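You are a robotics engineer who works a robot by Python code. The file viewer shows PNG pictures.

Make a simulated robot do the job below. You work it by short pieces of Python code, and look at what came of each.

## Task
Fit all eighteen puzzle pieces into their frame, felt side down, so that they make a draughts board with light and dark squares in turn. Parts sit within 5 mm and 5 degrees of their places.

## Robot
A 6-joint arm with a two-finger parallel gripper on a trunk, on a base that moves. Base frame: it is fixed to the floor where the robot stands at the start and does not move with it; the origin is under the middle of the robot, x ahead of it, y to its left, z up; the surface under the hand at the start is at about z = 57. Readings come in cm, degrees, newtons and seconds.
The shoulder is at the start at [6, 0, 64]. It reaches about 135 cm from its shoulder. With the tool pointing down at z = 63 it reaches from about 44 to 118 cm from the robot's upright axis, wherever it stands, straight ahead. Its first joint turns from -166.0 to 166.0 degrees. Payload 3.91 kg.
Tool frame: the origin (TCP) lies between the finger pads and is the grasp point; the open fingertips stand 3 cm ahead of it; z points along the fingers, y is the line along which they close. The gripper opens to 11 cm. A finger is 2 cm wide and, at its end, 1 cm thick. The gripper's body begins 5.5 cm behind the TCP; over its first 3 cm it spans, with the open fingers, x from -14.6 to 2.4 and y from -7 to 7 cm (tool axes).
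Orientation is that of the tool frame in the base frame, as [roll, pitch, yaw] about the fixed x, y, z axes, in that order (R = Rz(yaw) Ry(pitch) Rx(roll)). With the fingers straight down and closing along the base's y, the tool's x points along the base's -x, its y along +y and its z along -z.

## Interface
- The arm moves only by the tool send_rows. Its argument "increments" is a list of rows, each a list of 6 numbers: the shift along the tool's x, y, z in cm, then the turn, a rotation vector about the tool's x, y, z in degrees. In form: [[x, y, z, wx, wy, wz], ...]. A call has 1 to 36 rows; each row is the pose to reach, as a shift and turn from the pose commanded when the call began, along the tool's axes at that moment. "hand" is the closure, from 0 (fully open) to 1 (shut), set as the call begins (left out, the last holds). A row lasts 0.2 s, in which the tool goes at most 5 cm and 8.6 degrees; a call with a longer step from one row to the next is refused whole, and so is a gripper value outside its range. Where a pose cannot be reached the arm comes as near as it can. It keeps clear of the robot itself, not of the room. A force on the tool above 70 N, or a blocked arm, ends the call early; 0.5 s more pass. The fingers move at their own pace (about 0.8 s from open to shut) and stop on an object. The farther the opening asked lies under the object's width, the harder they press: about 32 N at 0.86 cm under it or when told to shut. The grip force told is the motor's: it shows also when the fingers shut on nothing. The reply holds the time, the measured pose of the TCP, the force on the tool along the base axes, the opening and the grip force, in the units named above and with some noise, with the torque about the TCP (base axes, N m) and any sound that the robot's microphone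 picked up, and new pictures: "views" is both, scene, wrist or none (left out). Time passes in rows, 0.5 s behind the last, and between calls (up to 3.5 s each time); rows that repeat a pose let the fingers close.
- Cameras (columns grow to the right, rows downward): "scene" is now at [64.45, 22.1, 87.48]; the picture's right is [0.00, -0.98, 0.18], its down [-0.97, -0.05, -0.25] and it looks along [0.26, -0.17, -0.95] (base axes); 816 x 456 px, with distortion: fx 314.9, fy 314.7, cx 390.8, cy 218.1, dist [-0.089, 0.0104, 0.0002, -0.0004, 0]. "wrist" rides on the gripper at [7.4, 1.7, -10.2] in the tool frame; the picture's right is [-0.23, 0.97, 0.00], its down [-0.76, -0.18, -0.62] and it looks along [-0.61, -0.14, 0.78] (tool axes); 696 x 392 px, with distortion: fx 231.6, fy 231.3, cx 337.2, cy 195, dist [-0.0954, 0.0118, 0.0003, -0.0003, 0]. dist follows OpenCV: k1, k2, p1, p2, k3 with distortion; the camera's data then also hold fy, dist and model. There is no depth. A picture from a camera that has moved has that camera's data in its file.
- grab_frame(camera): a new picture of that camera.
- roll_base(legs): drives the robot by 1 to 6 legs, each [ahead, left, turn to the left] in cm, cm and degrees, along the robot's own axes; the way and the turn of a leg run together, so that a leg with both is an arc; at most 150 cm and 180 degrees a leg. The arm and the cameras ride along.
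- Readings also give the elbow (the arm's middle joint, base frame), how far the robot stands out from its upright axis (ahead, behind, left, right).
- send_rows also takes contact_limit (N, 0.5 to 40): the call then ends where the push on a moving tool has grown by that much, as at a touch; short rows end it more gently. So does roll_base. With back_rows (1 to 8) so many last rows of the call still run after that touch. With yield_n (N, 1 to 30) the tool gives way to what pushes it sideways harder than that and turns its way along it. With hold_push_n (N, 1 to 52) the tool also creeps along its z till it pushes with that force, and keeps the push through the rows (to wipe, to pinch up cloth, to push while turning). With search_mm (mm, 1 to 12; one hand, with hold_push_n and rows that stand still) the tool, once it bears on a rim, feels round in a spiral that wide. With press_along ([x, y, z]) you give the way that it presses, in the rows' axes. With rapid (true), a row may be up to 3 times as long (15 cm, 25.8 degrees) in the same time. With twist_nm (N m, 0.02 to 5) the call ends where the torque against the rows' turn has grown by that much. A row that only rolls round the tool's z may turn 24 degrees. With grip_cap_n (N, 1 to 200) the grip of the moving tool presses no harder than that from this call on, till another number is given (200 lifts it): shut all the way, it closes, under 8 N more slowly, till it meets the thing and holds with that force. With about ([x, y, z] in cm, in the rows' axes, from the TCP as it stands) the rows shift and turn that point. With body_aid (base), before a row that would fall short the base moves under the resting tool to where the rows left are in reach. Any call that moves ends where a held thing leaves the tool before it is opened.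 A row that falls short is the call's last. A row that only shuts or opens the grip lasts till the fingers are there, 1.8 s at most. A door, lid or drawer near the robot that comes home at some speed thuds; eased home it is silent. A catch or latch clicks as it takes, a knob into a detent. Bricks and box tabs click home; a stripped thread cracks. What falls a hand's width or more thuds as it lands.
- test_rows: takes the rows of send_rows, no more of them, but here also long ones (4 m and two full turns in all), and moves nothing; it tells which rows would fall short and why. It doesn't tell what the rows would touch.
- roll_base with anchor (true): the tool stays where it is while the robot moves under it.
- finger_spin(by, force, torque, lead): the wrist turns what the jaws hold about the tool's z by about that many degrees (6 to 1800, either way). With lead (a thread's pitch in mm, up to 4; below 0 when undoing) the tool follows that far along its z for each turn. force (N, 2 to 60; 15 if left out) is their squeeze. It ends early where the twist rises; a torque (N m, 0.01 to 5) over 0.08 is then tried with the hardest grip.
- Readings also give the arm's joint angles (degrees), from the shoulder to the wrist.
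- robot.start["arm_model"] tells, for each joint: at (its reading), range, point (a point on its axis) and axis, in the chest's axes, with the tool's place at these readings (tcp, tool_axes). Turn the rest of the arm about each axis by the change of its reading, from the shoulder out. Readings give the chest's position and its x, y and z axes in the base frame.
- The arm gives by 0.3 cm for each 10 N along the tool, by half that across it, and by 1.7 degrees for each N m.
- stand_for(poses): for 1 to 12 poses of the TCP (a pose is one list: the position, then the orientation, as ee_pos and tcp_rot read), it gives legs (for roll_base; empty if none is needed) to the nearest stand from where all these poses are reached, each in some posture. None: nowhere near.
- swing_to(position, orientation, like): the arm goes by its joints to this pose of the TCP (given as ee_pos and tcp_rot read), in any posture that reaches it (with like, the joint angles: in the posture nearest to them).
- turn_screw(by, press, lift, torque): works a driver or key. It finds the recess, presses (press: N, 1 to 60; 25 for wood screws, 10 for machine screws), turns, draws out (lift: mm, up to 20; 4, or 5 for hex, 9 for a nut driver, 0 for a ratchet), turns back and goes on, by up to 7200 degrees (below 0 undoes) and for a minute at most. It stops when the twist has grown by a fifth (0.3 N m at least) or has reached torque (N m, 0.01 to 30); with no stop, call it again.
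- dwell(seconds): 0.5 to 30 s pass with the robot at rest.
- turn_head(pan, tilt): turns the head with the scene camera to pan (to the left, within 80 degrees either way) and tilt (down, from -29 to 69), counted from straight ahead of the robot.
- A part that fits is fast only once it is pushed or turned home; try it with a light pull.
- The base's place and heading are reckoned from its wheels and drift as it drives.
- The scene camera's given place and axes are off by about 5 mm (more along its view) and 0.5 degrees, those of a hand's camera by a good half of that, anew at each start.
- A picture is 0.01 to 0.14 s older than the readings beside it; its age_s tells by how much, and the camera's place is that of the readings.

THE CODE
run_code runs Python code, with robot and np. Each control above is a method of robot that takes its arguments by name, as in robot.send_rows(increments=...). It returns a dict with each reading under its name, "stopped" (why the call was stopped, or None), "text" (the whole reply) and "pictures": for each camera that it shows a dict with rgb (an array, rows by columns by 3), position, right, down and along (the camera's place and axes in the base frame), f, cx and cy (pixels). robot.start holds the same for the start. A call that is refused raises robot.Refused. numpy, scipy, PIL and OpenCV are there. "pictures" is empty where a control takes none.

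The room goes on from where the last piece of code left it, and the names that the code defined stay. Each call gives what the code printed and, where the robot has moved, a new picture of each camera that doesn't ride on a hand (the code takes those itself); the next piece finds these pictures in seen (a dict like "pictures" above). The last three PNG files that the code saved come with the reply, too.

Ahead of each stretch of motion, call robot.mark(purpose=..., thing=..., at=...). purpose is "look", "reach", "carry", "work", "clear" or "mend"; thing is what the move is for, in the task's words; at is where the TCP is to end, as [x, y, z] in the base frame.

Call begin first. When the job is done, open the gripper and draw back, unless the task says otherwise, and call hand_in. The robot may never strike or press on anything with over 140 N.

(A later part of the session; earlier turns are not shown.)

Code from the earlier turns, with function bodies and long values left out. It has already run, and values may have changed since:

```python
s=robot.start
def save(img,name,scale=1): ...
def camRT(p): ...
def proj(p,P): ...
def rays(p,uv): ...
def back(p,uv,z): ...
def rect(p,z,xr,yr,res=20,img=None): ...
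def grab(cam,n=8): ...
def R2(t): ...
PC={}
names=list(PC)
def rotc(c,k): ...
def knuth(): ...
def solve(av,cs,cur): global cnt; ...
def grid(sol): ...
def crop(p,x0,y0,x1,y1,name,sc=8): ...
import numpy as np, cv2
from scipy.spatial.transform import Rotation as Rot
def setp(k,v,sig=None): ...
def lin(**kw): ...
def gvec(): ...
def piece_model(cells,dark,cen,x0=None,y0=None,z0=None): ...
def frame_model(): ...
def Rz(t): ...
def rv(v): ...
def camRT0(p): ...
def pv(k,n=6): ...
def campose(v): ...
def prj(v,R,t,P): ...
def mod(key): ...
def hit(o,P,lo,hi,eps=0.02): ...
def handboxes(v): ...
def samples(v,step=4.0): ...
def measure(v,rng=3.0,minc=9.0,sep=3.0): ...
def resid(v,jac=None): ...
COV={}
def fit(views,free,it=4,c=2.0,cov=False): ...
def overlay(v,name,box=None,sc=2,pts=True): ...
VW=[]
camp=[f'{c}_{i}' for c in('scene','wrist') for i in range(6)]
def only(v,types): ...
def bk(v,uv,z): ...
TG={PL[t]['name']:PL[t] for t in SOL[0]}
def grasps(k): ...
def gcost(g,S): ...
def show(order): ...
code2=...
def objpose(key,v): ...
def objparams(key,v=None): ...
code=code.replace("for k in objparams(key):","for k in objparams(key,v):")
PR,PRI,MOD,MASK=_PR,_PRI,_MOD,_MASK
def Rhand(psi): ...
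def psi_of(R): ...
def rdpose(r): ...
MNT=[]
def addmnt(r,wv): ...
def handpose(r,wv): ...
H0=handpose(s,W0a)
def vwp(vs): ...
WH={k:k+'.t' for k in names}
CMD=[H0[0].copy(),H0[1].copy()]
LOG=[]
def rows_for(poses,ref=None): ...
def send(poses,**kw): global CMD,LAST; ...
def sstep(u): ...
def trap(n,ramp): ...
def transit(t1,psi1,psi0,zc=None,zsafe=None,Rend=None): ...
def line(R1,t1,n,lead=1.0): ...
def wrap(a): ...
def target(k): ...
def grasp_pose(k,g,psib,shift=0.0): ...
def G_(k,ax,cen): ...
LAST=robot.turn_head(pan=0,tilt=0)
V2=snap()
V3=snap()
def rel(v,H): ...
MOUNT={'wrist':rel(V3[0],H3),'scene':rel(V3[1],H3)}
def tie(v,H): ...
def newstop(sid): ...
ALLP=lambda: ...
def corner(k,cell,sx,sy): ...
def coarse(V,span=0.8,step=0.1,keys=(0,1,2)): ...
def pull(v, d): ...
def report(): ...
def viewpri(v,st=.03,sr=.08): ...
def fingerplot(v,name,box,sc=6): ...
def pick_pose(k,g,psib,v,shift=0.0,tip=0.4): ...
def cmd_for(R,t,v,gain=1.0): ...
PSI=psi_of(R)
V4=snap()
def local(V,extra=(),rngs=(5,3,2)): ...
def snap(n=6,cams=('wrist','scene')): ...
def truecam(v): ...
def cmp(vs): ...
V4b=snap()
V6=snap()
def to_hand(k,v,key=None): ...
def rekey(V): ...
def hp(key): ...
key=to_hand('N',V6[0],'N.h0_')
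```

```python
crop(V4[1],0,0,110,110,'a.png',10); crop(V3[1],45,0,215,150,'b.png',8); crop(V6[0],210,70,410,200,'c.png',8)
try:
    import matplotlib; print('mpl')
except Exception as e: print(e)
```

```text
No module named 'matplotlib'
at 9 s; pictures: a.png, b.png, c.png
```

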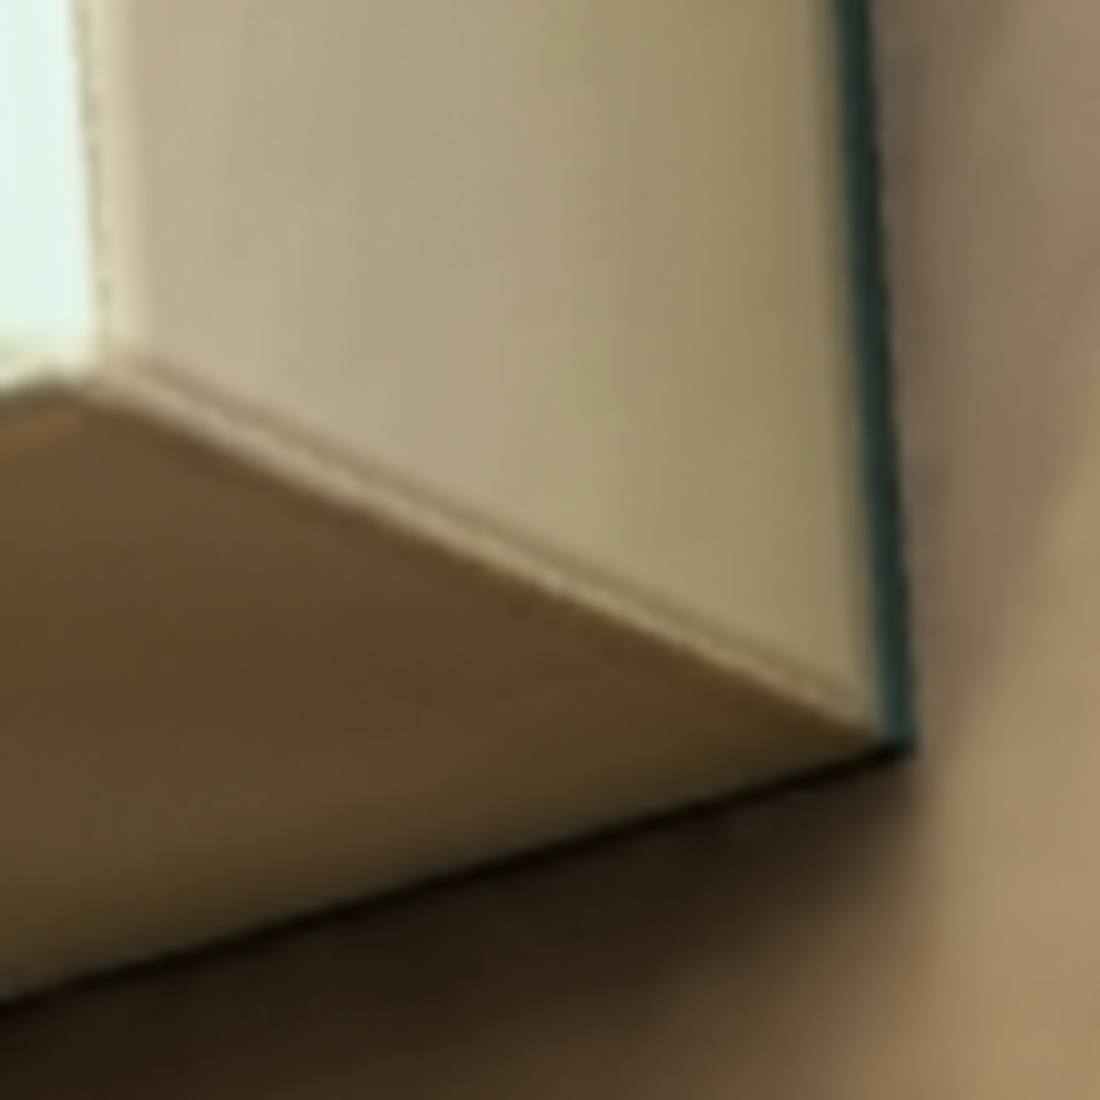

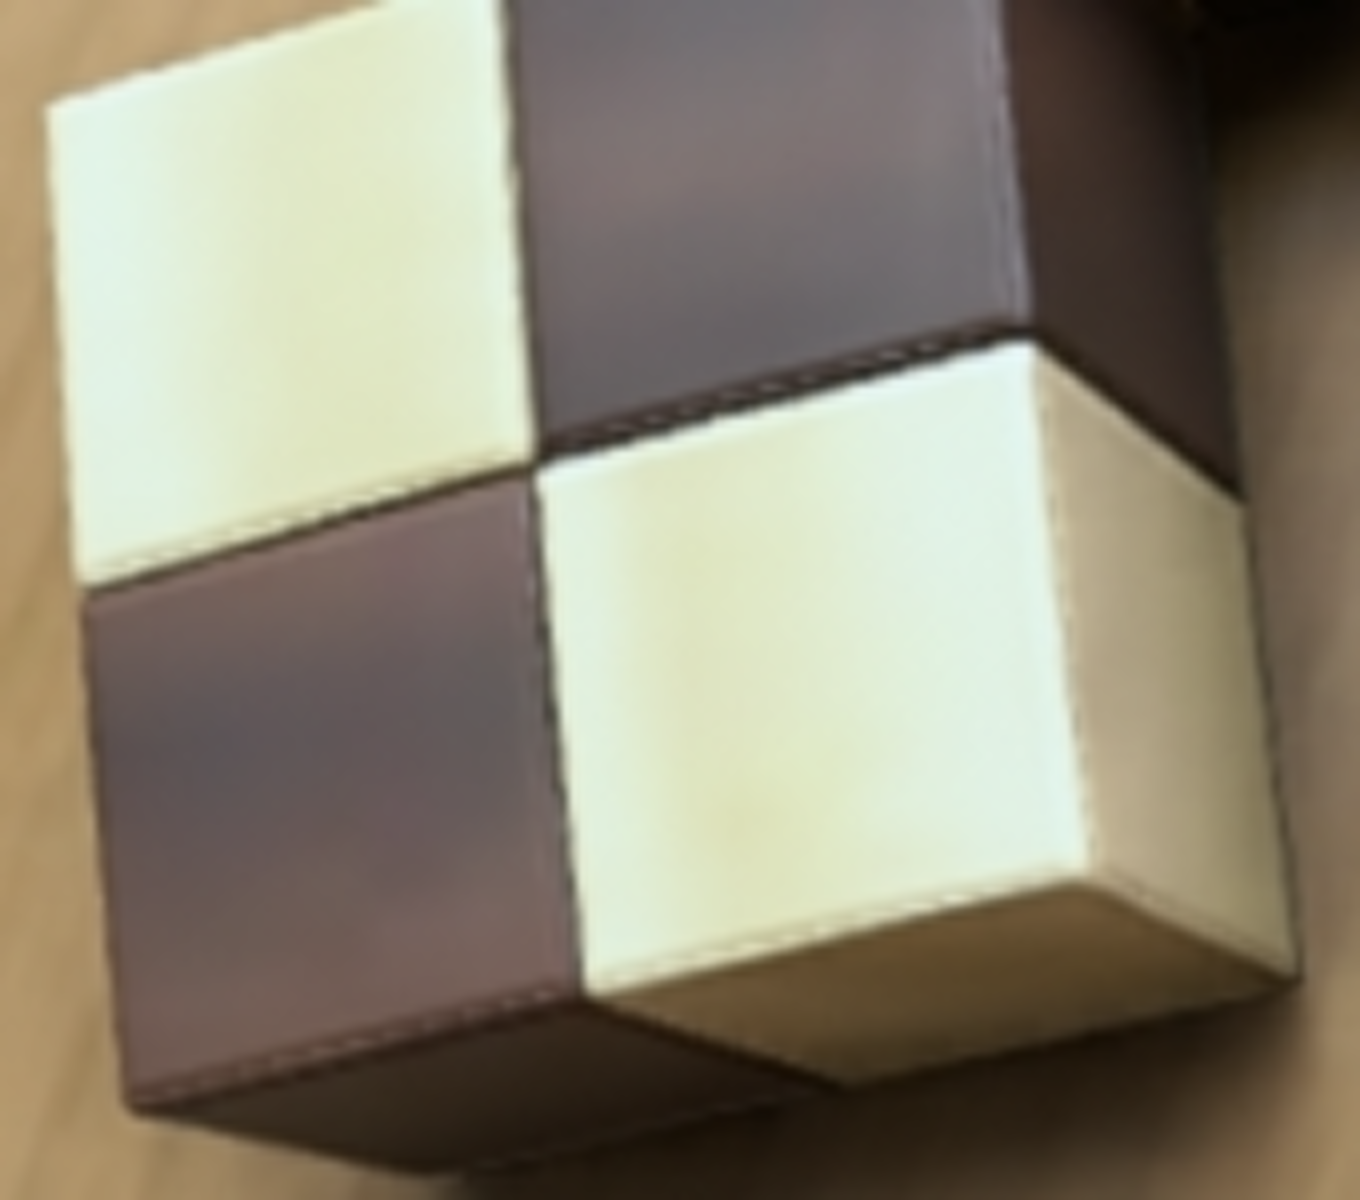

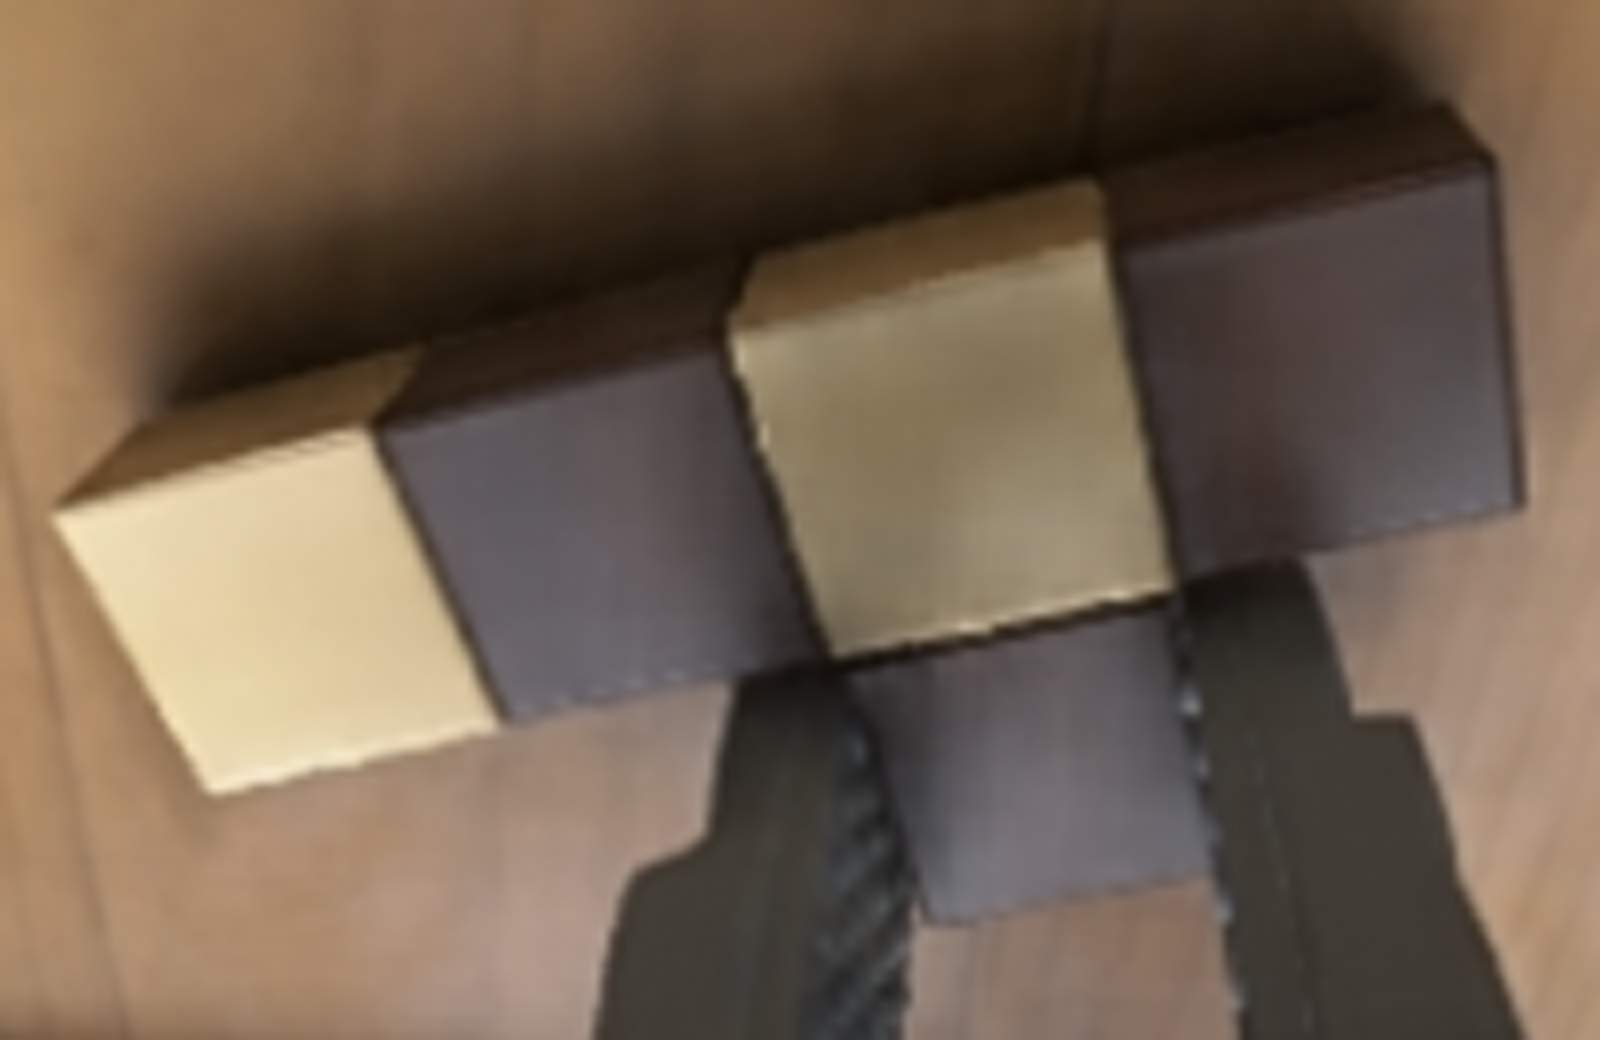

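```python
code=code.replace("GEO=['a','g','h','fw','fw2','fb','fh','ft','cu','cv']","GEO=['a','g','h','fw','fw2','fb','fh','ft','cu','cv','rho','rhof','felt']")
old_="""    return dict(C=Cf,P=P,oi=oi,T=T,eid=eid,uv=uv,tg=tg,nr=nr,side=side)"""
new_="""    Cf=Cf.copy(); sil=np.zeros(len(P),bool); ty=T[:,0]; N=len(P)
    vr=np.zeros((N,3)); dl=np.zeros((N,3))
    for j,k in enumerate(v['objs']):
        m=oi==j; vr[m]=(t-P[m])@poses[k][0]; dl[m]=D[m]@poses[k][0]
    dist=np.linalg.norm(vr,axis=1); vr/=dist[:,None]
    n1=np.tile([0,0,1.],(N,1)); n2=np.c_[T[:,2],T[:,3],np.zeros(N)]
    m=ty==0; n2[m]*=-np.sign((n2[m]*vr[m]).sum(1))[:,None]
    m=ty==3; n1[m]=n2[m]*[1,0,0]; n2[m]=n2[m]*[0,1,0]
    m=ty==4; n1[m]=n2[m]*np.where(T[m,4:5]==0,[[0,1,0]],[[1,0,0]]); n2[m]=n2[m]-n1[m]; n2[m]*=-np.sign((n2[m]*vr[m]).sum(1))[:,None]
    cvx=np.isin(ty,[0,1,3,4,5,6]); sil=cvx&(((n1*vr).sum(1)>0)!=((n2*vr).sum(1)>0))
    nn=np.cross(dl,vr); nn/=np.linalg.norm(nn,axis=1)[:,None]+1e-9; nn*=np.sign((nn*(n1+n2)).sum(1))[:,None]
    off=np.where(sil[:,None],nn,(n1+n2)/np.sqrt(2))-n1-n2
    m=cvx&(ty<5); Cf[m,:,GI['rho']]+=off[m]; m=cvx&(ty>=5); Cf[m,:,GI['rhof']]+=off[m]
    m=(ty==2)&(T[:,1]==0); Cf[m,2,GI['felt']]+=1
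    for j,k in enumerate(v['objs']):
        m=oi==j; P[m]=(Cf[m]@gv)@poses[k][0].T+poses[k][1]
    uv=prj(v,R,t,P)
    ppc=v['f']/np.maximum((P-t)@R[2],1)
    return dict(C=Cf,P=P,oi=oi,T=T,eid=eid,uv=uv,tg=tg,nr=nr,side=side,sil=sil,ppc=ppc)"""
assert old_ in code; code=code.replace(old_,new_)
for a_,b_ in (("T.append((0,d,dx,dy))","T.append((0,d,dx,dy,0))"),("T.append((1,d,dx,dy))","T.append((1,d,dx,dy,0))"),("T.append((2,d,dx,dy))","T.append((2,d,dx,dy,0))"),("T.append((3,d,sx,sy))","T.append((3,d,sx,sy,0))"),("T.append((4,d,sx,sy))","T.append((4,d,sx,sy,0 if nx else 1))"),("T.append((5,0,-dx,-dy))","T.append((5,0,-dx,-dy,0))"),("T.append((6,0,dx,dy))","T.append((6,0,dx,dy,0))"),("T.append((7,0,-dx,-dy))","T.append((7,0,-dx,-dy,0))"),("T.append((8,0,dx,dy))","T.append((8,0,dx,dy,0))")):
    assert a_ in code; code=code.replace(a_,b_)
old_=code[code.index("    sig=np.array([.12"):code.index("    s.update(m=uv")]
new_="""    sm=np.array([.008,.01,.04,.015,.015,.012,.012,.025,.04])[ty]
    sm=np.where(np.isin(ty,[1,3,5,6])&~s['sil'],.035,sm)
    _,inv,cn=np.unique(s['eid'],return_inverse=True,return_counts=True)
    sig=np.sqrt((sm*s['ppc'])**2+.08**2+(2.5/np.maximum(y1,1))**2)
    s['nf']=np.sqrt(np.minimum(cn[inv],12)/1.5)
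"""
code=code.replace(old_,new_)
code=code.replace("w=1/sg**2/(1+(r/sg/c)**2)","w=1/(sg*v['ms']['nf'])**2/(1+(r/sg/c)**2)")
code=code.replace("ss=np.linspace(0,1,41)[1:-1]+0.001; ","ss=np.linspace(0,1,81)[1:-1]+0.001; ")
def reload():
    global PR,PRI,MOD,MASK,COV
    k=(PR,PRI,MOD,MASK,COV); exec(code,globals()); exec(code2,globals()); PR,PRI,MOD,MASK,COV=k
    for k in names: MOD[k]=piece_model(PC[k]['cells'],PC[k]['dark'],PC[k]['cen'])
    MOD['fr']=frame_model(); open('vis.py','w').write(code+code2)
reload()
setp('rho',.08,.02); setp('rhof',.07,.02); setp('felt',.09,.03); PR['h']+=.08; PR['zt']-=.07; PR['ft']+=.0; PR['fh']+=.07
GP=['fw','fw2','fb','fh','ft','cu','cv','a','g','h','rho','rhof','felt','zt','scene_b','wrist_b']
ALLP=lambda: [k+str(i) for k in dict.fromkeys(o for v in VW for o in v['objs']) for i in range(6)]+camp+GP+vwp(VW)
def report():
    print([float(np.std(resid(v)).round(2)) for v in VW[-12:]])
    print(' '.join(f"{k}={PR[k]:.3f}({COV.get(k,0):.3f})" for k in ['fr0','fr1','fr2']+GP))
    for c in('scene','wrist'): print(c,pv(c+'_')[:3].round(3),np.degrees(pv(c+'_')[3:]).round(3),[round(float(COV[f'{c}_{i}']),3) for i in range(3)],[round(float(PR[c+'_'+x]),4) for x in('f','cx','cy')])
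for rng in(3,2,2):
    for v in VW: measure(v,rng)
    fit(VW,ALLP(),cov=True)
report(); print(hp(key),[round(float(COV[key+str(i)]),4) for i in range(6)])
def stats(vs):
    for ty in range(9):
        for sd in(0,1):
            for dk in(0,1):
                sel=[(v['ms']['T'][:,0]==ty)&(v['ms']['sil']==sd)&(v['ms']['T'][:,1]==dk) for v in vs]
                rr=np.concatenate([(resid(v)/v['ms']['ppc'])[m] for v,m in zip(vs,sel)]); zz=np.concatenate([(resid(v)/v['ms']['sig'])[m] for v,m in zip(vs,sel)])
                if len(rr)>5: print('type',ty,'sil',sd,'dark',dk,len(rr),'mm',(14.8*np.median(np.abs(rr))).round(3),'z',(1.48*np.median(np.abs(zz))).round(2))
stats(VW); cmp([v for v in VW if v['cam']=='wrist'])
```

```text
[0.32, 0.3, 0.32, 0.31, 0.31, 0.31, 0.4, 0.42, 0.82, 0.42, 0.77]
fr0=70.306(0.103) fr1=0.031(0.103) fr2=0.071(0.004) fw=13.075(0.060) fw2=13.073(0.061) fb=1.713(0.011) fh=2.035(0.014) ft=1.197(0.012) cu=-11.748(0.055) cv=11.703(0.055) a=2.608(0.012) g=0.052(0.001) h=1.724(0.010) rho=0.036(0.005) rhof=0.022(0.015) felt=-0.017(0.008) zt=56.780(0.239) scene_b=-0.008(0.006) wrist_b=0.037(0.008)
scene [-0.095 -0.206  0.861] [-0.497 -0.244 -0.209] [0.134, 0.121, 0.214] [0.0, 0.0, 0.0]
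wrist [ 0.004  0.021 -0.139] [ 0.111  0.159 -0.014] [0.141, 0.172, 0.19] [0.0, 0.0, 0.0]
[-2.178 -0.826 -3.752 90.027 -0.118  0.309] [0.1244, 0.1311, 0.0042, 0.2188, 0.0043, 0.0118]
type 0 sil 1 dark 0 1176 mm 0.156 z 1.37
type 1 sil 0 dark 0 607 mm 0.269 z 0.75
type 1 sil 0 dark 1 628 mm 0.211 z 0.58
type 1 sil 1 dark 0 526 mm 0.118 z 0.82
type 1 sil 1 dark 1 929 mm 0.206 z 1.29
type 2 sil 0 dark 0 574 mm 0.587 z 1.38
type 2 sil 0 dark 1 472 mm 0.264 z 0.62
type 3 sil 0 dark 0 64 mm 0.193 z 0.53
type 3 sil 0 dark 1 21 mm 0.35 z 0.98
type 3 sil 1 dark 0 95 mm 0.168 z 0.92
type 3 sil 1 dark 1 126 mm 0.258 z 1.51
type 4 sil 1 dark 0 126 mm 0.12 z 0.65
type 5 sil 0 dark 0 579 mm 0.132 z 0.37
type 5 sil 1 dark 0 381 mm 0.167 z 0.76
type 6 sil 0 dark 0 628 mm 0.2 z 0.54
type 6 sil 1 dark 0 551 mm 0.162 z 0.89
type 7 sil 0 dark 0 567 mm 0.144 z 0.51
type 8 sil 0 dark 0 220 mm 0.424 z 0.93
v1 vis-rep base [ 0.093 -0.085  0.154] cam [-0.062  0.182 -0.052] rot cam [0.062 0.269 0.042] | stop [-0.01   0.012 -0.012] [ 0.103 -0.043  0.051]
s2w vis-rep base [ 0.12  -0.095  0.174] cam [-0.066  0.216 -0.05 ] rot cam [0.101 0.268 0.034] | stop [ 0.009  0.006 -0.004] [ 0.161 -0.045  0.057]
s3w vis-rep base [0.055 0.109 0.008] cam [ 0.075 -0.07  -0.066] rot cam [ 0.171  0.245 -0.004] | stop [ 0.081  0.002 -0.103] [ 0.023  0.023 -0.036]
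s4w vis-rep base [-0.07   0.178  0.135] cam [-0.035 -0.064 -0.222] rot cam [ 0.136  0.219 -0.036] | stop [-0.02  -0.069  0.082] [ 0.02   0.114 -0.026]
s6w vis-rep base [0.079 0.12  0.055] cam [ 0.101 -0.046 -0.107] rot cam [ 0.182  0.208 -0.036] | stop [-0.061  0.049  0.044] [ 0.035  0.078 -0.033]
at 9 s; pictures: none, as the robot has not moved
```

```python
def transit(t1,psi1,psi0,zc=None,zsafe=None,Rend=None,zdrop=0.0):
    """rise to zsafe, sweep over at about zc, and sink to t1 (the last zdrop straight down), easing out"""
    R0,t0=CMD; t1=np.array(t1,float); d=np.linalg.norm((t1-t0)[:2]); dp=abs(np.degrees(psi1-psi0))
    n=4
    while True:
        u=trap(n,min(3.0,n/2)); m=np.diff(np.r_[0,u]).max()
        if m*d<=4.4 and m*dp<=8.3: break
        n+=1
    pre=[]; z0=t0[2]
    if zsafe and z0<zsafe:
        dz=zsafe-z0; pre=[z0+dz*f for f in((.12,.45,1.) if dz>1.5 else (.35,1.))]; z0=zsafe
    zc=max(zc,z0); z1=t1[2]+zdrop; k=np.arange(n)+1
    nu=min(3,n/2); nd=min(4,n/2)
    up=1-(1-np.clip(k/nu,0,1))**2; dn=np.clip((k-(n-nd))/nd,0,1)**(1.8 if zdrop else 1); dn=dn if zdrop else sstep(dn)
    z=z0+(zc-z0)*up+(z1-zc)*dn
    P=[(R0,np.r_[t0[:2],zz]) for zz in pre]
    e0=Rot.from_matrix(Rhand(psi0).T@R0).as_rotvec(); e1=np.zeros(3) if Rend is None else Rot.from_matrix(Rhand(psi1).T@Rend).as_rotvec()
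    for uu,zz in zip(u,z): P.append((Rhand(psi0+(psi1-psi0)*uu)@rv(e0*(1-uu)+e1*uu),np.r_[t0[:2]+(t1-t0)[:2]*uu,zz]))
    if zdrop:
        for f in(.45,.13,.02,0): P.append((P[-1][0],t1+[0,0,zdrop*f]))
    return P
def inhand(key):
    e=pv(key); F=np.diag([-1.,1,-1]); return F@rv([e[4],e[5],0])@Rz(e[2]),np.array([-e[0],e[1],-e[3]])
def place_pose(k,v,dz=0.0,d=(0,0,0)):
    """hand pose (in the reading frame of view v, or the world) that puts held piece k at its place + d (board axes)"""
    Rf,tf=objpose('fr',v); c=(TG[k]['cells'].mean(0)-4.5)*PR['a']+d[:2]
    Ro=Rf@Rz(TG[k]['q']*np.pi/2+d[2]); to=tf+Rf@np.r_[c,PR['ft']+dz]
    Rl,tl=inhand(WH[k]); R=Ro@Rl.T
    return R,to-R@tl
def truehand(v):
    e=pv(v['sid']+'_'); return rv(e[3:])@v['hand'][0],v['hand'][1]+e[:3]
def cmderr(v):
    R,t=truehand(v); return np.r_[t-v['cmd'][1],np.degrees(Rot.from_matrix(R@v['cmd'][0].T).as_rotvec())].round(3)
for V in(V3,V4,V6): print(cmderr(V[0]))
# the piece still lies on the table: that fixes its height and tilt in the grip
WH['N']='N.t'; to_hand('N',V6[0],'tmp.h'); WH['N']=key
for i,sg in((3,.01),(4,.001),(5,.001)): PRI[key+str(i)]=(PR['tmp.h'+str(i)],sg)
print(hp('tmp.h')); fit(V6,[key+str(i) for i in range(6)],cov=True); print(hp(key))
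R,t=place_pose('N',None,1.3); psi1=psi_of(R); print(t,np.degrees([PSI,psi1]))
P=transit(t,psi1,PSI,zc=66.5,zsafe=63.2,Rend=R,zdrop=1.5); print(len(P),robot.test_rows(increments=rows_for(P))['text'])
robot.mark(purpose='carry',thing='puzzle piece (Y shape, dark stub)',at=[float(x) for x in t-[0,0,1.3]])
send(P); PSI=psi1
V7=snap()
def seed(V):
    """start the stop's correction from a coarse search"""
    sid=V[0]['sid']; ob=[v['objs'] for v in V]
    for v in V: v['objs']=[o for o in v['objs'] if '.h' not in o]
    d=coarse(V[:1],0.4,0.05)
    for v,o in zip(V,ob): v['objs']=o
    for i in range(3): PR[f'{sid}_{i}']=d[i]
    return d
print(seed(V7))
k2=to_hand('N',V7[0],'N.h1_'); rekey(V7)
for i,sg in((3,.05),(4,.005),(5,.005)): PRI[k2+str(i)]=(PR[k2+str(i)],sg)
local(V7,[k2+str(i) for i in range(6)]); print(hp(k2),[round(float(COV[k2+str(i)]),4) for i in range(6)]); print(cmderr(V7[0]))
overlay(V7[0],'a.png'); overlay(V7[1],'b.png')
```

```text
[-0.136  0.084 -0.048  0.155 -0.027  0.078]
[-0.263  0.141  0.099  0.284  0.059  0.142]
[-0.164  0.119  0.061  0.259  0.115  0.135]
[-2.1960e+00 -8.5300e-01 -3.7510e+00  8.9947e+01  5.6000e-02 -1.6400e-01]
[-2.1700e+00 -8.2400e-01 -3.7480e+00  9.0078e+01  4.7000e-02 -1.6100e-01]
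[64.66262926 -9.4278187  63.01800161] [-65.75314372  93.99581894]
29 every row is in reach
t 15.9 pos [64.47, -9.44, 63.08] err [-0.19 -0.01  0.06] [ 0.05  0.15 -0.2 ] F [-0.1, -0.8, -0.5] w 2.42 19.1 q6 -102.9
["joints allow a turn about the tool's z of: [270.0, -70.0]"]
[ 3.50000000e-01  2.50000000e-01 -1.11022302e-16]
s7 [ 0.365  0.224 -0.053] [-0.056 -0.024 -0.013] [(683, 0.4), (30, 0.23)] [array([-0.01, -0.  ,  0.01])]
[-2.1830e+00 -8.3800e-01 -3.7400e+00  9.0049e+01  2.0000e-02 -2.5600e-01] [0.0099, 0.0074, 0.0021, 0.0165, 0.0033, 0.0039]
[ 0.172  0.212  0.009 -0.005  0.126 -0.21 ]
at 16 s; pictures: scene, a.png, b.png
```

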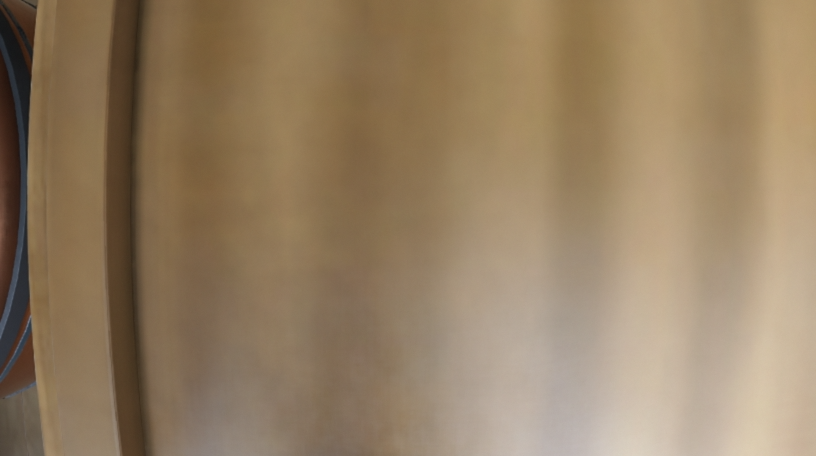

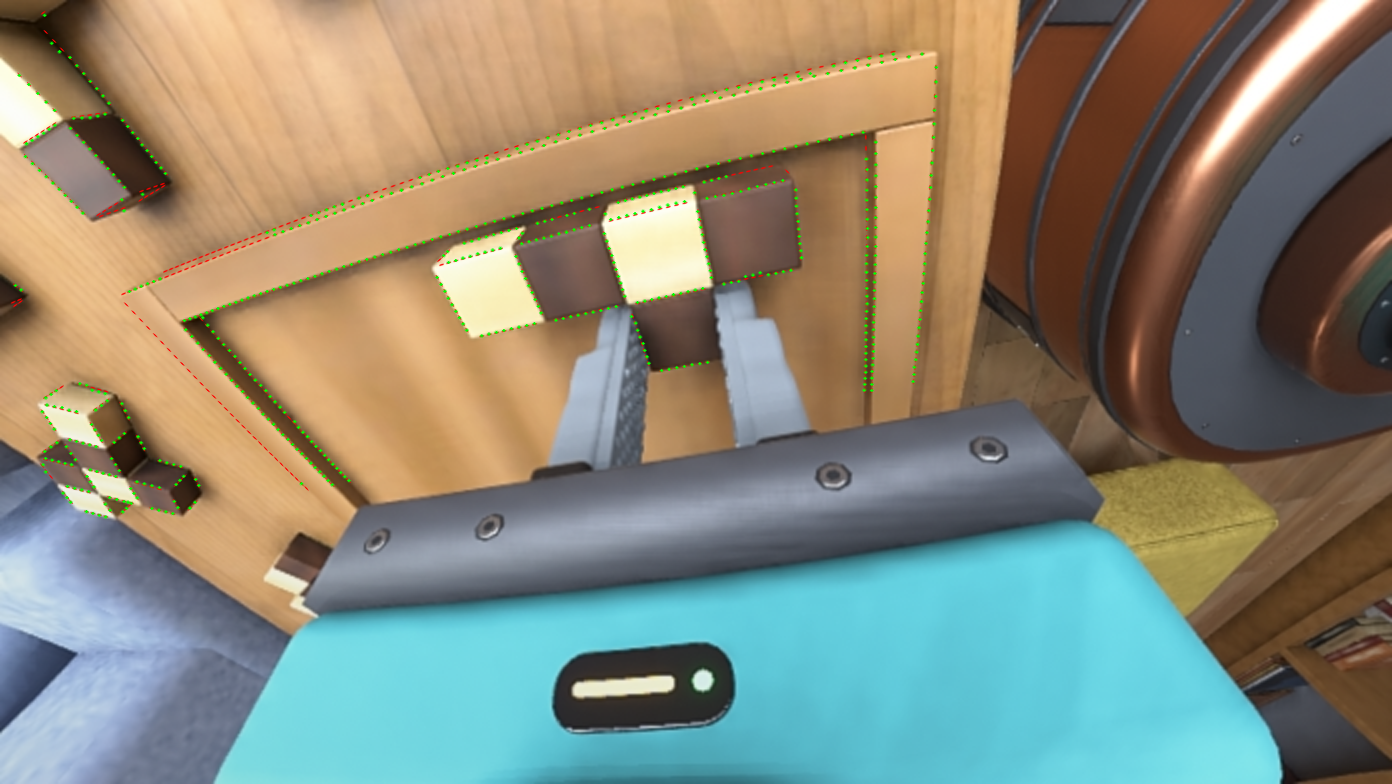

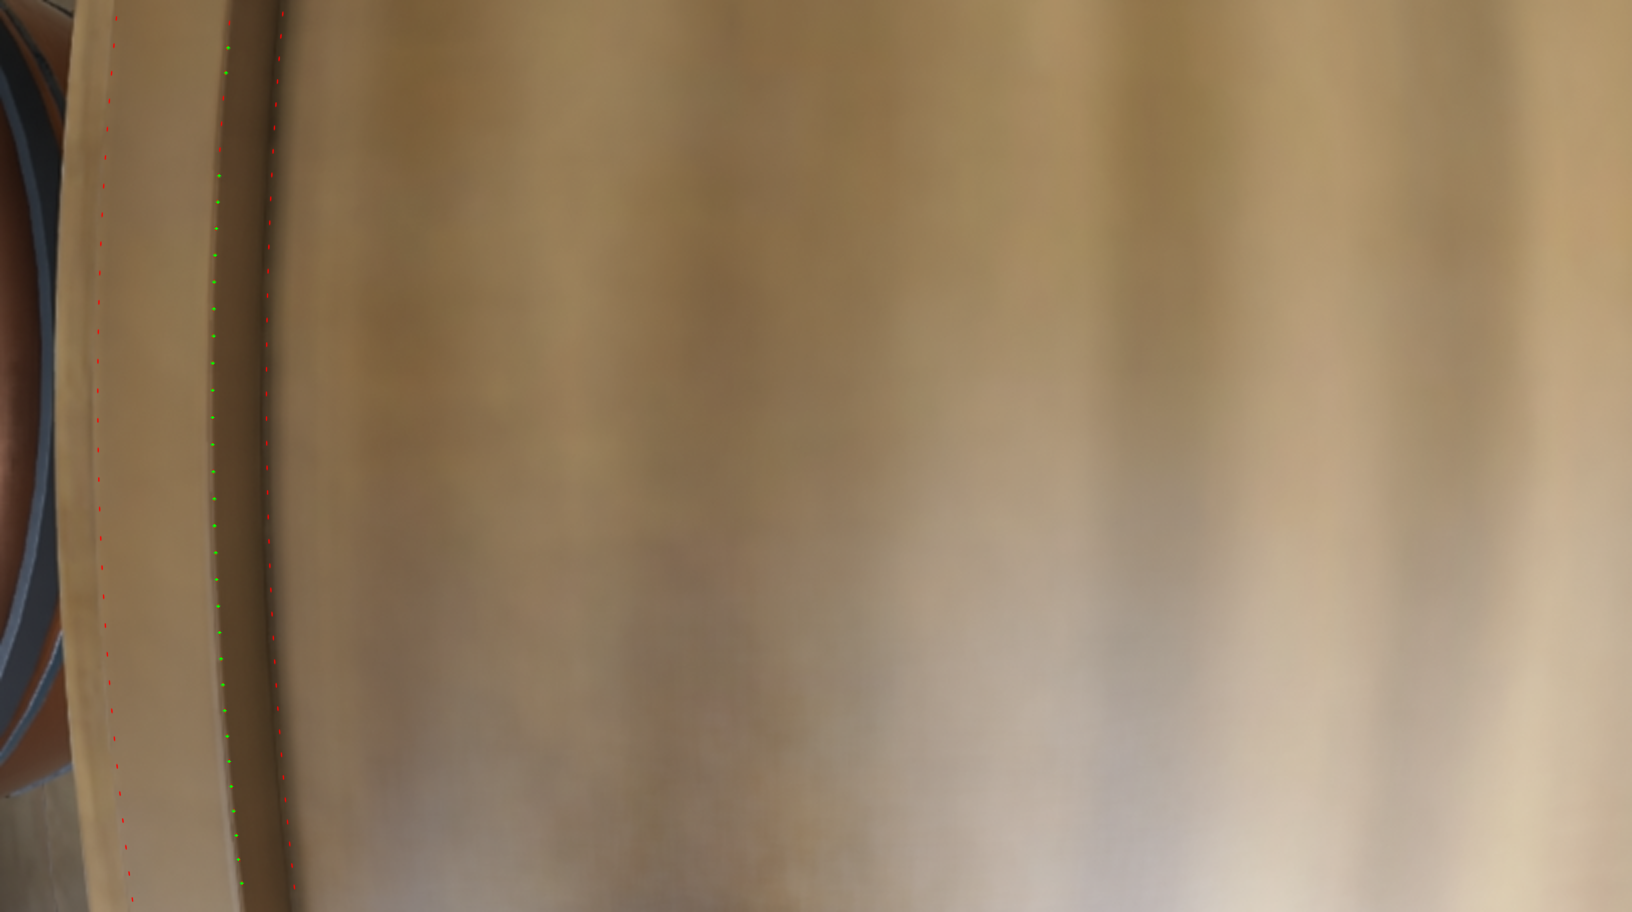

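```python
for rng in(2,2):
    for v in VW: measure(v,rng)
    fit(VW,ALLP(),cov=True)
report(); print(hp(key),hp(k2)); cmp([v for v in VW if v['cam']=='wrist'])
for V in(V3,V4,V6,V7): print(cmderr(V[0]))
def held(k,v):
    """held piece against its place, in board axes: dx, dy (mm), turn (deg), height over floor (mm), tilts (deg)"""
    Rf,tf=objpose('fr',v); Ro,to=objpose(WH[k],v); p=Rf.T@(to-tf)-np.r_[(TG[k]['cells'].mean(0)-4.5)*PR['a'],PR['ft']]
    e=np.degrees(Rot.from_matrix(Rf.T@Ro@Rz(-TG[k]['q']*np.pi/2)).as_rotvec())
    return np.r_[p[:2]*10,e[2],p[2]*10,e[:2]].round(2)
print(held('N',V7[0]))
```

```text
[0.26, 0.32, 0.27, 0.31, 0.31, 0.38, 0.42, 0.85, 0.42, 0.81, 0.35, 0.12]
fr0=70.200(0.065) fr1=-0.076(0.067) fr2=0.070(0.004) fw=13.049(0.053) fw2=13.049(0.053) fb=1.700(0.010) fh=2.014(0.012) ft=1.173(0.010) cu=-11.726(0.048) cv=11.674(0.048) a=2.601(0.010) g=0.051(0.001) h=1.725(0.009) rho=0.041(0.005) rhof=0.012(0.015) felt=-0.014(0.008) zt=56.802(0.063) scene_b=-0.005(0.006) wrist_b=0.040(0.007)
scene [ 0.079 -0.238  0.895] [-0.489 -0.251 -0.153] [0.091, 0.088, 0.058] [0.0, 0.0, 0.0]
wrist [-0.133  0.095 -0.025] [0.146 0.12  0.034] [0.109, 0.068, 0.112] [0.0, 0.0, 0.0]
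[-2.1020e+00 -9.8400e-01 -3.7500e+00  9.0003e+01  5.2000e-02 -1.6400e-01] [-2.1110e+00 -1.0020e+00 -3.7530e+00  8.9929e+01  3.6000e-02 -2.8400e-01]
v1 vis-rep base [ 0.1   -0.221  0.09 ] cam [-0.192  0.172  0.022] rot cam [0.088 0.226 0.099] | stop [-0.096  0.038 -0.032] [ 0.103 -0.053  0.042]
s2w vis-rep base [ 0.143 -0.232  0.118] cam [-0.194  0.223  0.027] rot cam [0.153 0.22  0.086] | stop [-0.066  0.031 -0.019] [ 0.161 -0.027  0.048]
s3w vis-rep base [-0.033 -0.083 -0.021] cam [-0.049  0.046  0.063] rot cam [0.201 0.211 0.058] | stop [ 0.104 -0.037 -0.088] [ 0.019  0.009 -0.044]
s4w vis-rep base [-0.159 -0.013  0.122] cam [-0.159  0.062 -0.107] rot cam [0.175 0.183 0.025] | stop [ 0.002 -0.105  0.112] [ 0.026  0.105 -0.034]
s6w vis-rep base [-0.012 -0.07   0.042] cam [-0.025  0.079  0.009] rot cam [0.22  0.174 0.026] | stop [-0.041  0.012  0.074] [ 0.04   0.067 -0.04 ]
s7w vis-rep base [ 0.323  0.147 -0.029] cam [-0.295  0.137  0.145] rot cam [0.122 0.095 0.063] | stop [ 0.098  0.061 -0.04 ] [ 0.017 -0.048  0.009]
[-0.114  0.044 -0.033  0.152 -0.041  0.07 ]
[-0.242  0.105  0.128  0.29   0.051  0.133]
[-0.144  0.082  0.091  0.264  0.103  0.127]
[-0.094  0.049  0.022  0.068  0.103 -0.187]
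[ 1.87  1.77 -0.27 13.15  0.2   0.09]
at 16 s; pictures: none, as the robot has not moved
```

```python
def corr(k,v,dz,d=(0,0,0),tilt=1.0):
    """command that moves the held piece from where view v shows it to its place + d at height dz"""
    R,t=place_pose(k,v,dz,np.array(d,float)); Rm,tm=v['hand']; Rc,tc=v['cmd']
    e=Rot.from_matrix(R@Rm.T).as_rotvec(); e[:2]*=tilt
    Rl,tl=inhand(WH[k]); t=t+R@tl-rv(e)@Rm@tl
    return rv(e)@Rc,tc+(t-tm)
def ease(R1,t1,fz,fl=None):
    R0,t0=CMD; e=Rot.from_matrix(R0.T@R1).as_rotvec(); fl=fl or fz
    return [(R0@rv(e*b),t0+(np.array(t1)-t0)*[b,b,a]) for a,b in zip(fz,fl)]
def carry_over(V,Vp):
    # the stop's correction starts from the last one's error against the command
    Rp,tp=truehand(Vp[0]); Rc0,tc0=Vp[0]['cmd']; Rc,tc=V[0]['cmd']; Rm,tm=V[0]['hand']
    e=np.r_[tc+(tp-tc0)-tm,Rot.from_matrix(Rp@Rc0.T@Rc@Rm.T).as_rotvec()]
    for i in range(6): PR[f"{V[0]['sid']}_{i}"]=e[i]
R,t=corr('N',V7[0],0.95)
send(ease(R,t,[.4,.85,1,1],[.6,1,1,1]))
V8=snap(); carry_over(V8,V7); local(V8); print(held('N',V8[0]),cmderr(V8[0]))
```

```text
t 16.9 pos [64.4, -9.51, 62.64] err [-0.07  0.1  -0.  ] [ 0.37 -0.14  0.04] F [0.5, -1.0, -0.8] w 2.42 19.1 q6 -103.7
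["joints allow a turn about the tool's z of: [270.0, -70.0]"]
s8 [0.02  0.011 0.042] [-0.03  -0.086 -0.005] [(693, 0.37), (33, 0.12)] [array([-0.01, -0.  ,  0.01])]
[ 0.77  0.8   0.22  9.62  0.25 -0.35] [-0.052  0.112  0.037  0.341 -0.226  0.035]
at 17 s; pictures: scene
```

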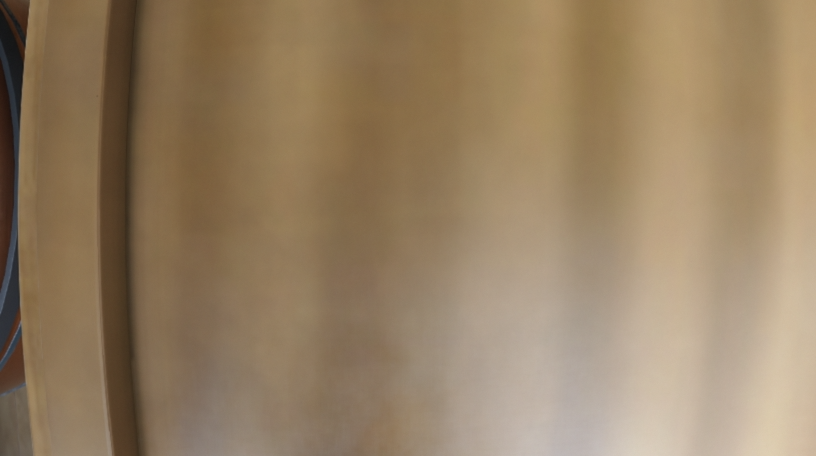

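```python
AM=s['arm_model']; JI=[0,1,3,4,5,6]
Q0=np.radians(np.array(AM['at'])[JI]); JP=np.array(AM['point'])[JI]; JA=np.array(AM['axis'])[JI]; JA/=np.linalg.norm(JA,axis=1)[:,None]
TA=np.array(AM['tool_axes']).T; u_,_,vt_=np.linalg.svd(TA); TA=u_@vt_
CH=(np.array(s['chest axes']).T,np.array(s['chest position']))
def fk(q,ch=CH):
    R=ch[0].copy(); t=ch[1].copy(); ax=[];pt=[]
    for i in range(6):
        ax.append(R@JA[i]); pt.append(R@JP[i]+t)
        Ri=rv(JA[i]*(q[i]-Q0[i])); t=t+R@(JP[i]-Ri@JP[i]); R=R@Ri
    p=R@np.array(AM['tcp'])+t
    J=np.array([np.r_[np.cross(a,p-b),a] for a,b in zip(ax,pt)]).T
    return R@TA,p,J
def ik(R,t,q):
    q=np.array(q,float)
    for _ in range(12):
        Rk,p,J=fk(q); d=np.linalg.solve(J,np.r_[t-p,Rot.from_matrix(R@Rk.T).as_rotvec()]); q+=d*min(1,.5/(np.abs(d).max()+1e-12))
        if np.abs(d).max()<1e-8: break
    return q
def qread(r): return np.radians(np.array(r['joint angles'])[JI])
# replay the commanded path
def cmdpath():
    C=(H0[0].copy(),H0[1].copy()); q=Q0.copy(); out=[]
    for rows,kw,tx in LOG:
        qs=[]
        for rw in rows:
            P=(C[0]@rv(np.radians(rw[3:])),C[1]+C[0]@rw[:3]); q=ik(*P,q); qs.append(q)
        C=P; out.append(np.array(qs))
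    return out
QP=cmdpath(); np.set_printoptions(suppress=True,linewidth=200)
allq=[Q0]
for qs,V in zip(QP,(V3,V4,V6,V7,V8)):
    v=V[0]; qc=qs[-1]; qt=ik(*truehand(v),qc); qr=ik(*v['hand'],qc)
    allq+=list(qs); A_=np.degrees(np.array(allq))
    print(v['id'],'true-cmd',np.degrees(qt-qc).round(3),'read-cmd',np.degrees(qr-qc).round(3),'jr-cmd',np.degrees(qread(v['read'])-qc).round(2))
    print((A_[-7:]-A_[-1]).round(2))
```

```text
s3w true-cmd [-0.022 -0.085  0.177  0.167 -0.176 -0.15 ] read-cmd [-0.079 -0.204  0.258  0.14  -0.142 -0.121] jr-cmd [ 0.02 -0.69  0.57  0.1  -0.27 -0.14]
[[ -4.74 -15.75  11.47  -0.04   4.34 -31.86]
 [ -3.62 -12.54   9.53  -0.03   3.07 -25.56]
 [ -2.59  -9.35   7.39  -0.01   2.   -19.18]
 [ -1.64  -6.15   5.06  -0.01   1.12 -12.7 ]
 [ -0.79  -3.07   2.62  -0.     0.47  -6.38]
 [ -0.21  -0.82   0.72   0.     0.11  -1.72]
 [  0.     0.     0.     0.     0.     0.  ]]
s4w true-cmd [-0.051 -0.24   0.244  0.396 -0.04  -0.349] read-cmd [-0.143 -0.177  0.282  0.321 -0.235 -0.241] jr-cmd [-0.04 -0.79  0.73  0.27 -0.28 -0.35]
[[-0.31 -3.54 -1.14  0.15  4.65  0.16]
 [-0.19 -2.92 -1.11  0.1   4.01  0.09]
 [-0.07 -2.12 -0.99  0.04  3.1   0.03]
 [-0.   -1.33 -0.73  0.01  2.06 -0.01]
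 [-0.   -0.67 -0.36  0.    1.03 -0.  ]
 [-0.   -0.19 -0.1   0.    0.29 -0.  ]
 [ 0.    0.    0.    0.    0.    0.  ]]
s6w true-cmd [-0.015 -0.135  0.113  0.381  0.044 -0.369] read-cmd [-0.013 -0.078  0.113  0.303 -0.064 -0.359] jr-cmd [-0.04 -0.69  0.53  0.27 -0.18 -0.35]
[[-0.19 -2.92 -1.11  0.1   4.01  0.09]
 [-0.07 -2.12 -0.99  0.04  3.1   0.03]
 [-0.   -1.33 -0.73  0.01  2.06 -0.01]
 [-0.   -0.67 -0.36  0.    1.03 -0.  ]
 [-0.   -0.19 -0.1   0.    0.29 -0.  ]
 [ 0.   -0.    0.   -0.   -0.    0.  ]
 [ 0.    0.    0.    0.    0.    0.  ]]
s7w true-cmd [-0.014 -0.063  0.061  0.076  0.115  0.146] read-cmd [ 0.05  -0.147  0.127  0.04   0.177  0.116] jr-cmd [ 0.15 -0.54  0.4   0.12  0.12 -0.02]
[[-1.53 -1.65 -1.64  0.02  3.32  9.29]
 [-0.41 -1.5  -1.03  0.01  2.54  2.48]
 [-0.   -1.04 -0.58  0.01  1.63 -0.01]
 [-0.   -0.47 -0.26  0.    0.73 -0.  ]
 [-0.   -0.14 -0.07  0.    0.21 -0.  ]
 [-0.   -0.02 -0.01  0.    0.03 -0.  ]
 [ 0.    0.    0.    0.    0.    0.  ]]
s8w true-cmd [ 0.03  -0.127  0.134  0.555 -0.176 -0.475] read-cmd [ 0.05  -0.087  0.133  0.579 -0.127 -0.517] jr-cmd [ 0.21 -0.55  0.43  0.58 -0.17 -0.6 ]
[[-0.14 -0.24 -0.45  0.26  0.82  0.22]
 [-0.14 -0.13 -0.38  0.26  0.64  0.22]
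 [-0.14 -0.11 -0.37  0.26  0.61  0.22]
 [-0.06 -0.1  -0.18  0.1   0.33  0.09]
 [-0.   -0.04 -0.02  0.    0.06 -0.  ]
 [-0.    0.   -0.    0.    0.   -0.  ]
 [ 0.    0.    0.    0.    0.    0.  ]]
at 17 s; pictures: none, as the robot has not moved
```

```python
print(np.round(LOG[-1][0],3))
def step(d,rot=(0,0,0),fz=(.4,.85,1),**kw):
    R0,t0=CMD; return send(ease(rv(np.radians(rot))@R0,t0+d,list(fz)),**kw)
step(np.array([-.077,-.06,-.3]))
V9=snap(); carry_over(V9,V8); local(V9); print(held('N',V9[0]),cmderr(V9[0])); print(LAST['joint angles'],V8[0]['read']['joint angles'],V7[0]['read']['joint angles'])
```

```text
[[ 0.101  0.122  0.149  0.052  0.119 -0.159]
 [ 0.168  0.203  0.318  0.087  0.198 -0.265]
 [ 0.168  0.203  0.374  0.087  0.198 -0.265]
 [ 0.168  0.203  0.374  0.087  0.198 -0.265]]
t 17.9 pos [64.14, -9.64, 62.28] err [-0.26  0.03 -0.06] [ 0.37 -0.14  0.04] F [-1.0, 0.2, -0.5] w 2.42 18.7 q6 -103.8
["joints allow a turn about the tool's z of: [270.0, -70.0]"]
s9 [0.201 0.059 0.107] [-0.017 -0.095  0.014] [(625, 0.4), (26, 0.12)] [array([-0., -0.,  0.])]
[-0.06  0.05  0.24  6.67  0.26 -0.36] [-0.054  0.089  0.043  0.354 -0.235  0.054]
[9.5, 13.5, 0.0, 124.2, 0.1, 41.7, -103.8] [9.4, 13.4, 0.0, 124.0, 0.1, 42.1, -103.7] [9.2, 13.3, 0.0, 123.6, -0.1, 43.0, -102.9]
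at 18 s; pictures: scene
```

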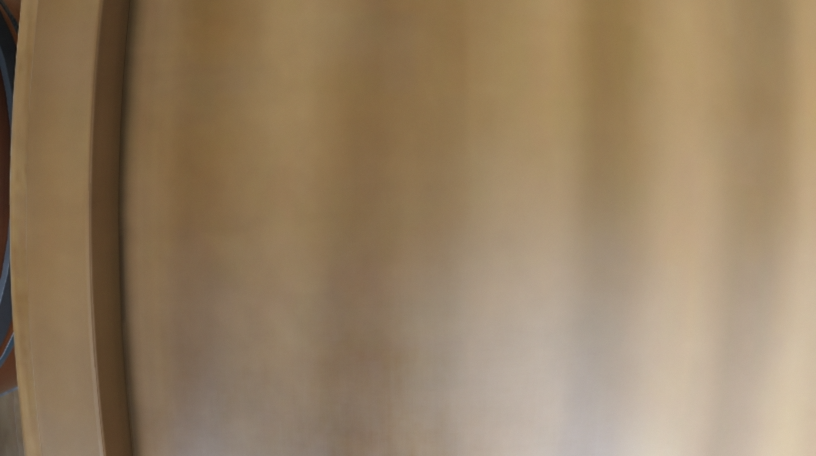

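```python
R,t=corr('N',V9[0],0.3)
send(ease(R,t,[.4,.85,1]))
print(np.round(LOG[-1][0],3))
V10=snap(); carry_over(V10,V9); local(V10); print(held('N',V10[0]),cmderr(V10[0])); print(LAST['joint angles'])
```

```text
t 18.7 pos [64.19, -9.55, 61.82] err [-0.24  0.1  -0.15] [ 0.12 -0.02  0.28] F [-0.3, 0.9, 0.8] w 2.42 18.8 q6 -102.9
["joints allow a turn about the tool's z of: [270.0, -70.0]"]
[[-0.008 -0.015  0.148 -0.144  0.104  0.095]
 [-0.016 -0.031  0.315 -0.305  0.221  0.202]
 [-0.019 -0.037  0.371 -0.359  0.261  0.238]]
s10 [0.151 0.023 0.153] [ 0.045 -0.023 -0.016] [(640, 0.4), (25, 0.28)] [array([-0.01, -0.  ,  0.01])]
[-0.41  0.3   0.21  2.59 -0.17  0.21] [-0.091  0.124 -0.001  0.167 -0.039  0.261]
[9.2, 14.0, 0.0, 124.2, -0.8, 41.8, -102.9]
at 19 s; pictures: scene
```

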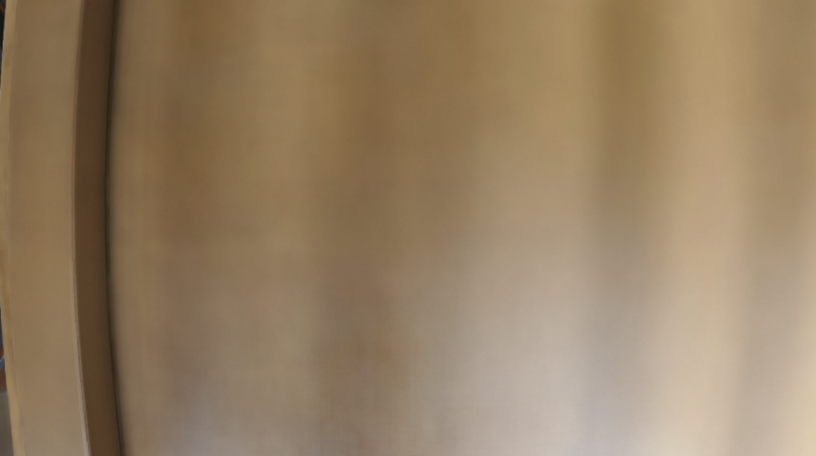

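```python
def eul(R): 
    e=Rot.from_matrix(R).as_euler('xyz',degrees=True); e[0]=e[0]%360; return e.round(2)
for V in (V2,V3,V4,V6,V7,V8,V9,V10):
    v=V[0]; R,t=truehand(v); Rr=v['rep'][0].T@MOUNT['wrist'][0]
    print(v['id'],'cmd',eul(v['cmd'][0]),'seen',eul(R),'camrep',eul(Rr),'read',v['read']['tcp_rot'],'| cmd',v['cmd'][1].round(3),'seen',t.round(3))
for l in LOG: print(np.round(l[0][-1],3))
Vs=(V2,V3,V4,V6,V7,V8,V9,V10)
for a_,b_ in zip(Vs[:-1],Vs[1:]):
    (R0,t0),(R1,t1)=truehand(a_[0]),truehand(b_[0]); print((R0.T@(t1-t0)).round(3),np.degrees(Rot.from_matrix(R0.T@R1).as_rotvec()).round(3))
```

```text
s2w cmd [180.13  -0.02 180.  ] seen [ 180.04   -0.07 -179.95] camrep [ 180.15   -0.09 -179.97] read [-179.8, -0.1, -180.0] | cmd [51.23 23.53 82.8 ] seen [51.144 23.521 82.761]
s3w cmd [180.     0.   114.19] seen [179.9   -0.12 114.26] camrep [180.    -0.09 114.22] read [179.9, -0.1, 114.3] | cmd [76.968 22.089 66.305] seen [76.854 22.133 66.272]
s4w cmd [180.06   0.12 114.13] seen [179.99  -0.17 114.27] camrep [180.03  -0.15 114.22] read [179.9, -0.1, 114.3] | cmd [77.763 21.8   60.463] seen [77.522 21.905 60.592]
s6w cmd [180.06   0.12 114.13] seen [180.04  -0.16 114.26] camrep [180.1   -0.1  114.22] read [-180.0, -0.1, 114.3] | cmd [77.763 21.8   60.463] seen [77.619 21.882 60.554]
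s7w cmd [180.05  -0.16 -86.  ] seen [179.95  -0.09 -86.19] camrep [179.94  -0.11 -86.15] read [179.9, -0.1, -86.2] | cmd [64.663 -9.428 63.018] seen [64.568 -9.379 63.04 ]
s8w cmd [180.13  -0.36 -85.74] seen [180.38  -0.04 -85.7 ] camrep [180.47  -0.11 -85.65] read [-179.7, 0.0, -85.7] | cmd [64.472 -9.61  62.645] seen [64.42  -9.499 62.682]
s9w cmd [180.13  -0.36 -85.74] seen [180.39  -0.02 -85.69] camrep [180.48   0.05 -85.77] read [-179.7, 0.0, -85.7] | cmd [64.395 -9.67  62.345] seen [64.341 -9.581 62.387]
s10w cmd [179.78  -0.62 -85.98] seen [179.83  -0.46 -85.72] camrep [179.81  -0.48 -85.65] read [179.8, -0.5, -85.7] | cmd [64.432 -9.651 61.974] seen [64.341 -9.527 61.973]
[-25.744  -1.405  16.489  -0.125   0.054  65.815]
[-0.589  0.608  5.842  0.058 -0.119  0.053]
[0. 0. 0. 0. 0. 0.]
[ -23.148  -24.726   -2.482    0.057   -0.076 -159.864]
[ 0.168  0.203  0.374  0.087  0.198 -0.265]
[0.052 0.082 0.3   0.    0.    0.   ]
[-0.019 -0.037  0.371 -0.359  0.261  0.238]
[-25.729  -1.399  16.458] [-0.235  0.009 65.793]
[-0.495  0.505  5.68 ] [ 0.085  0.045 -0.01 ]
[-0.061  0.08   0.038] [ 0.059 -0.003  0.006]
[-23.131 -24.745  -2.534] [   0.325   -0.01  -159.549]
[0.109 0.155 0.359] [ 0.435 -0.051 -0.486]
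[0.076 0.087 0.294] [ 0.01  -0.012 -0.019]
[-0.055 -0.     0.415] [-0.567  0.433  0.03 ]
at 19 s; pictures: none, as the robot has not moved
```

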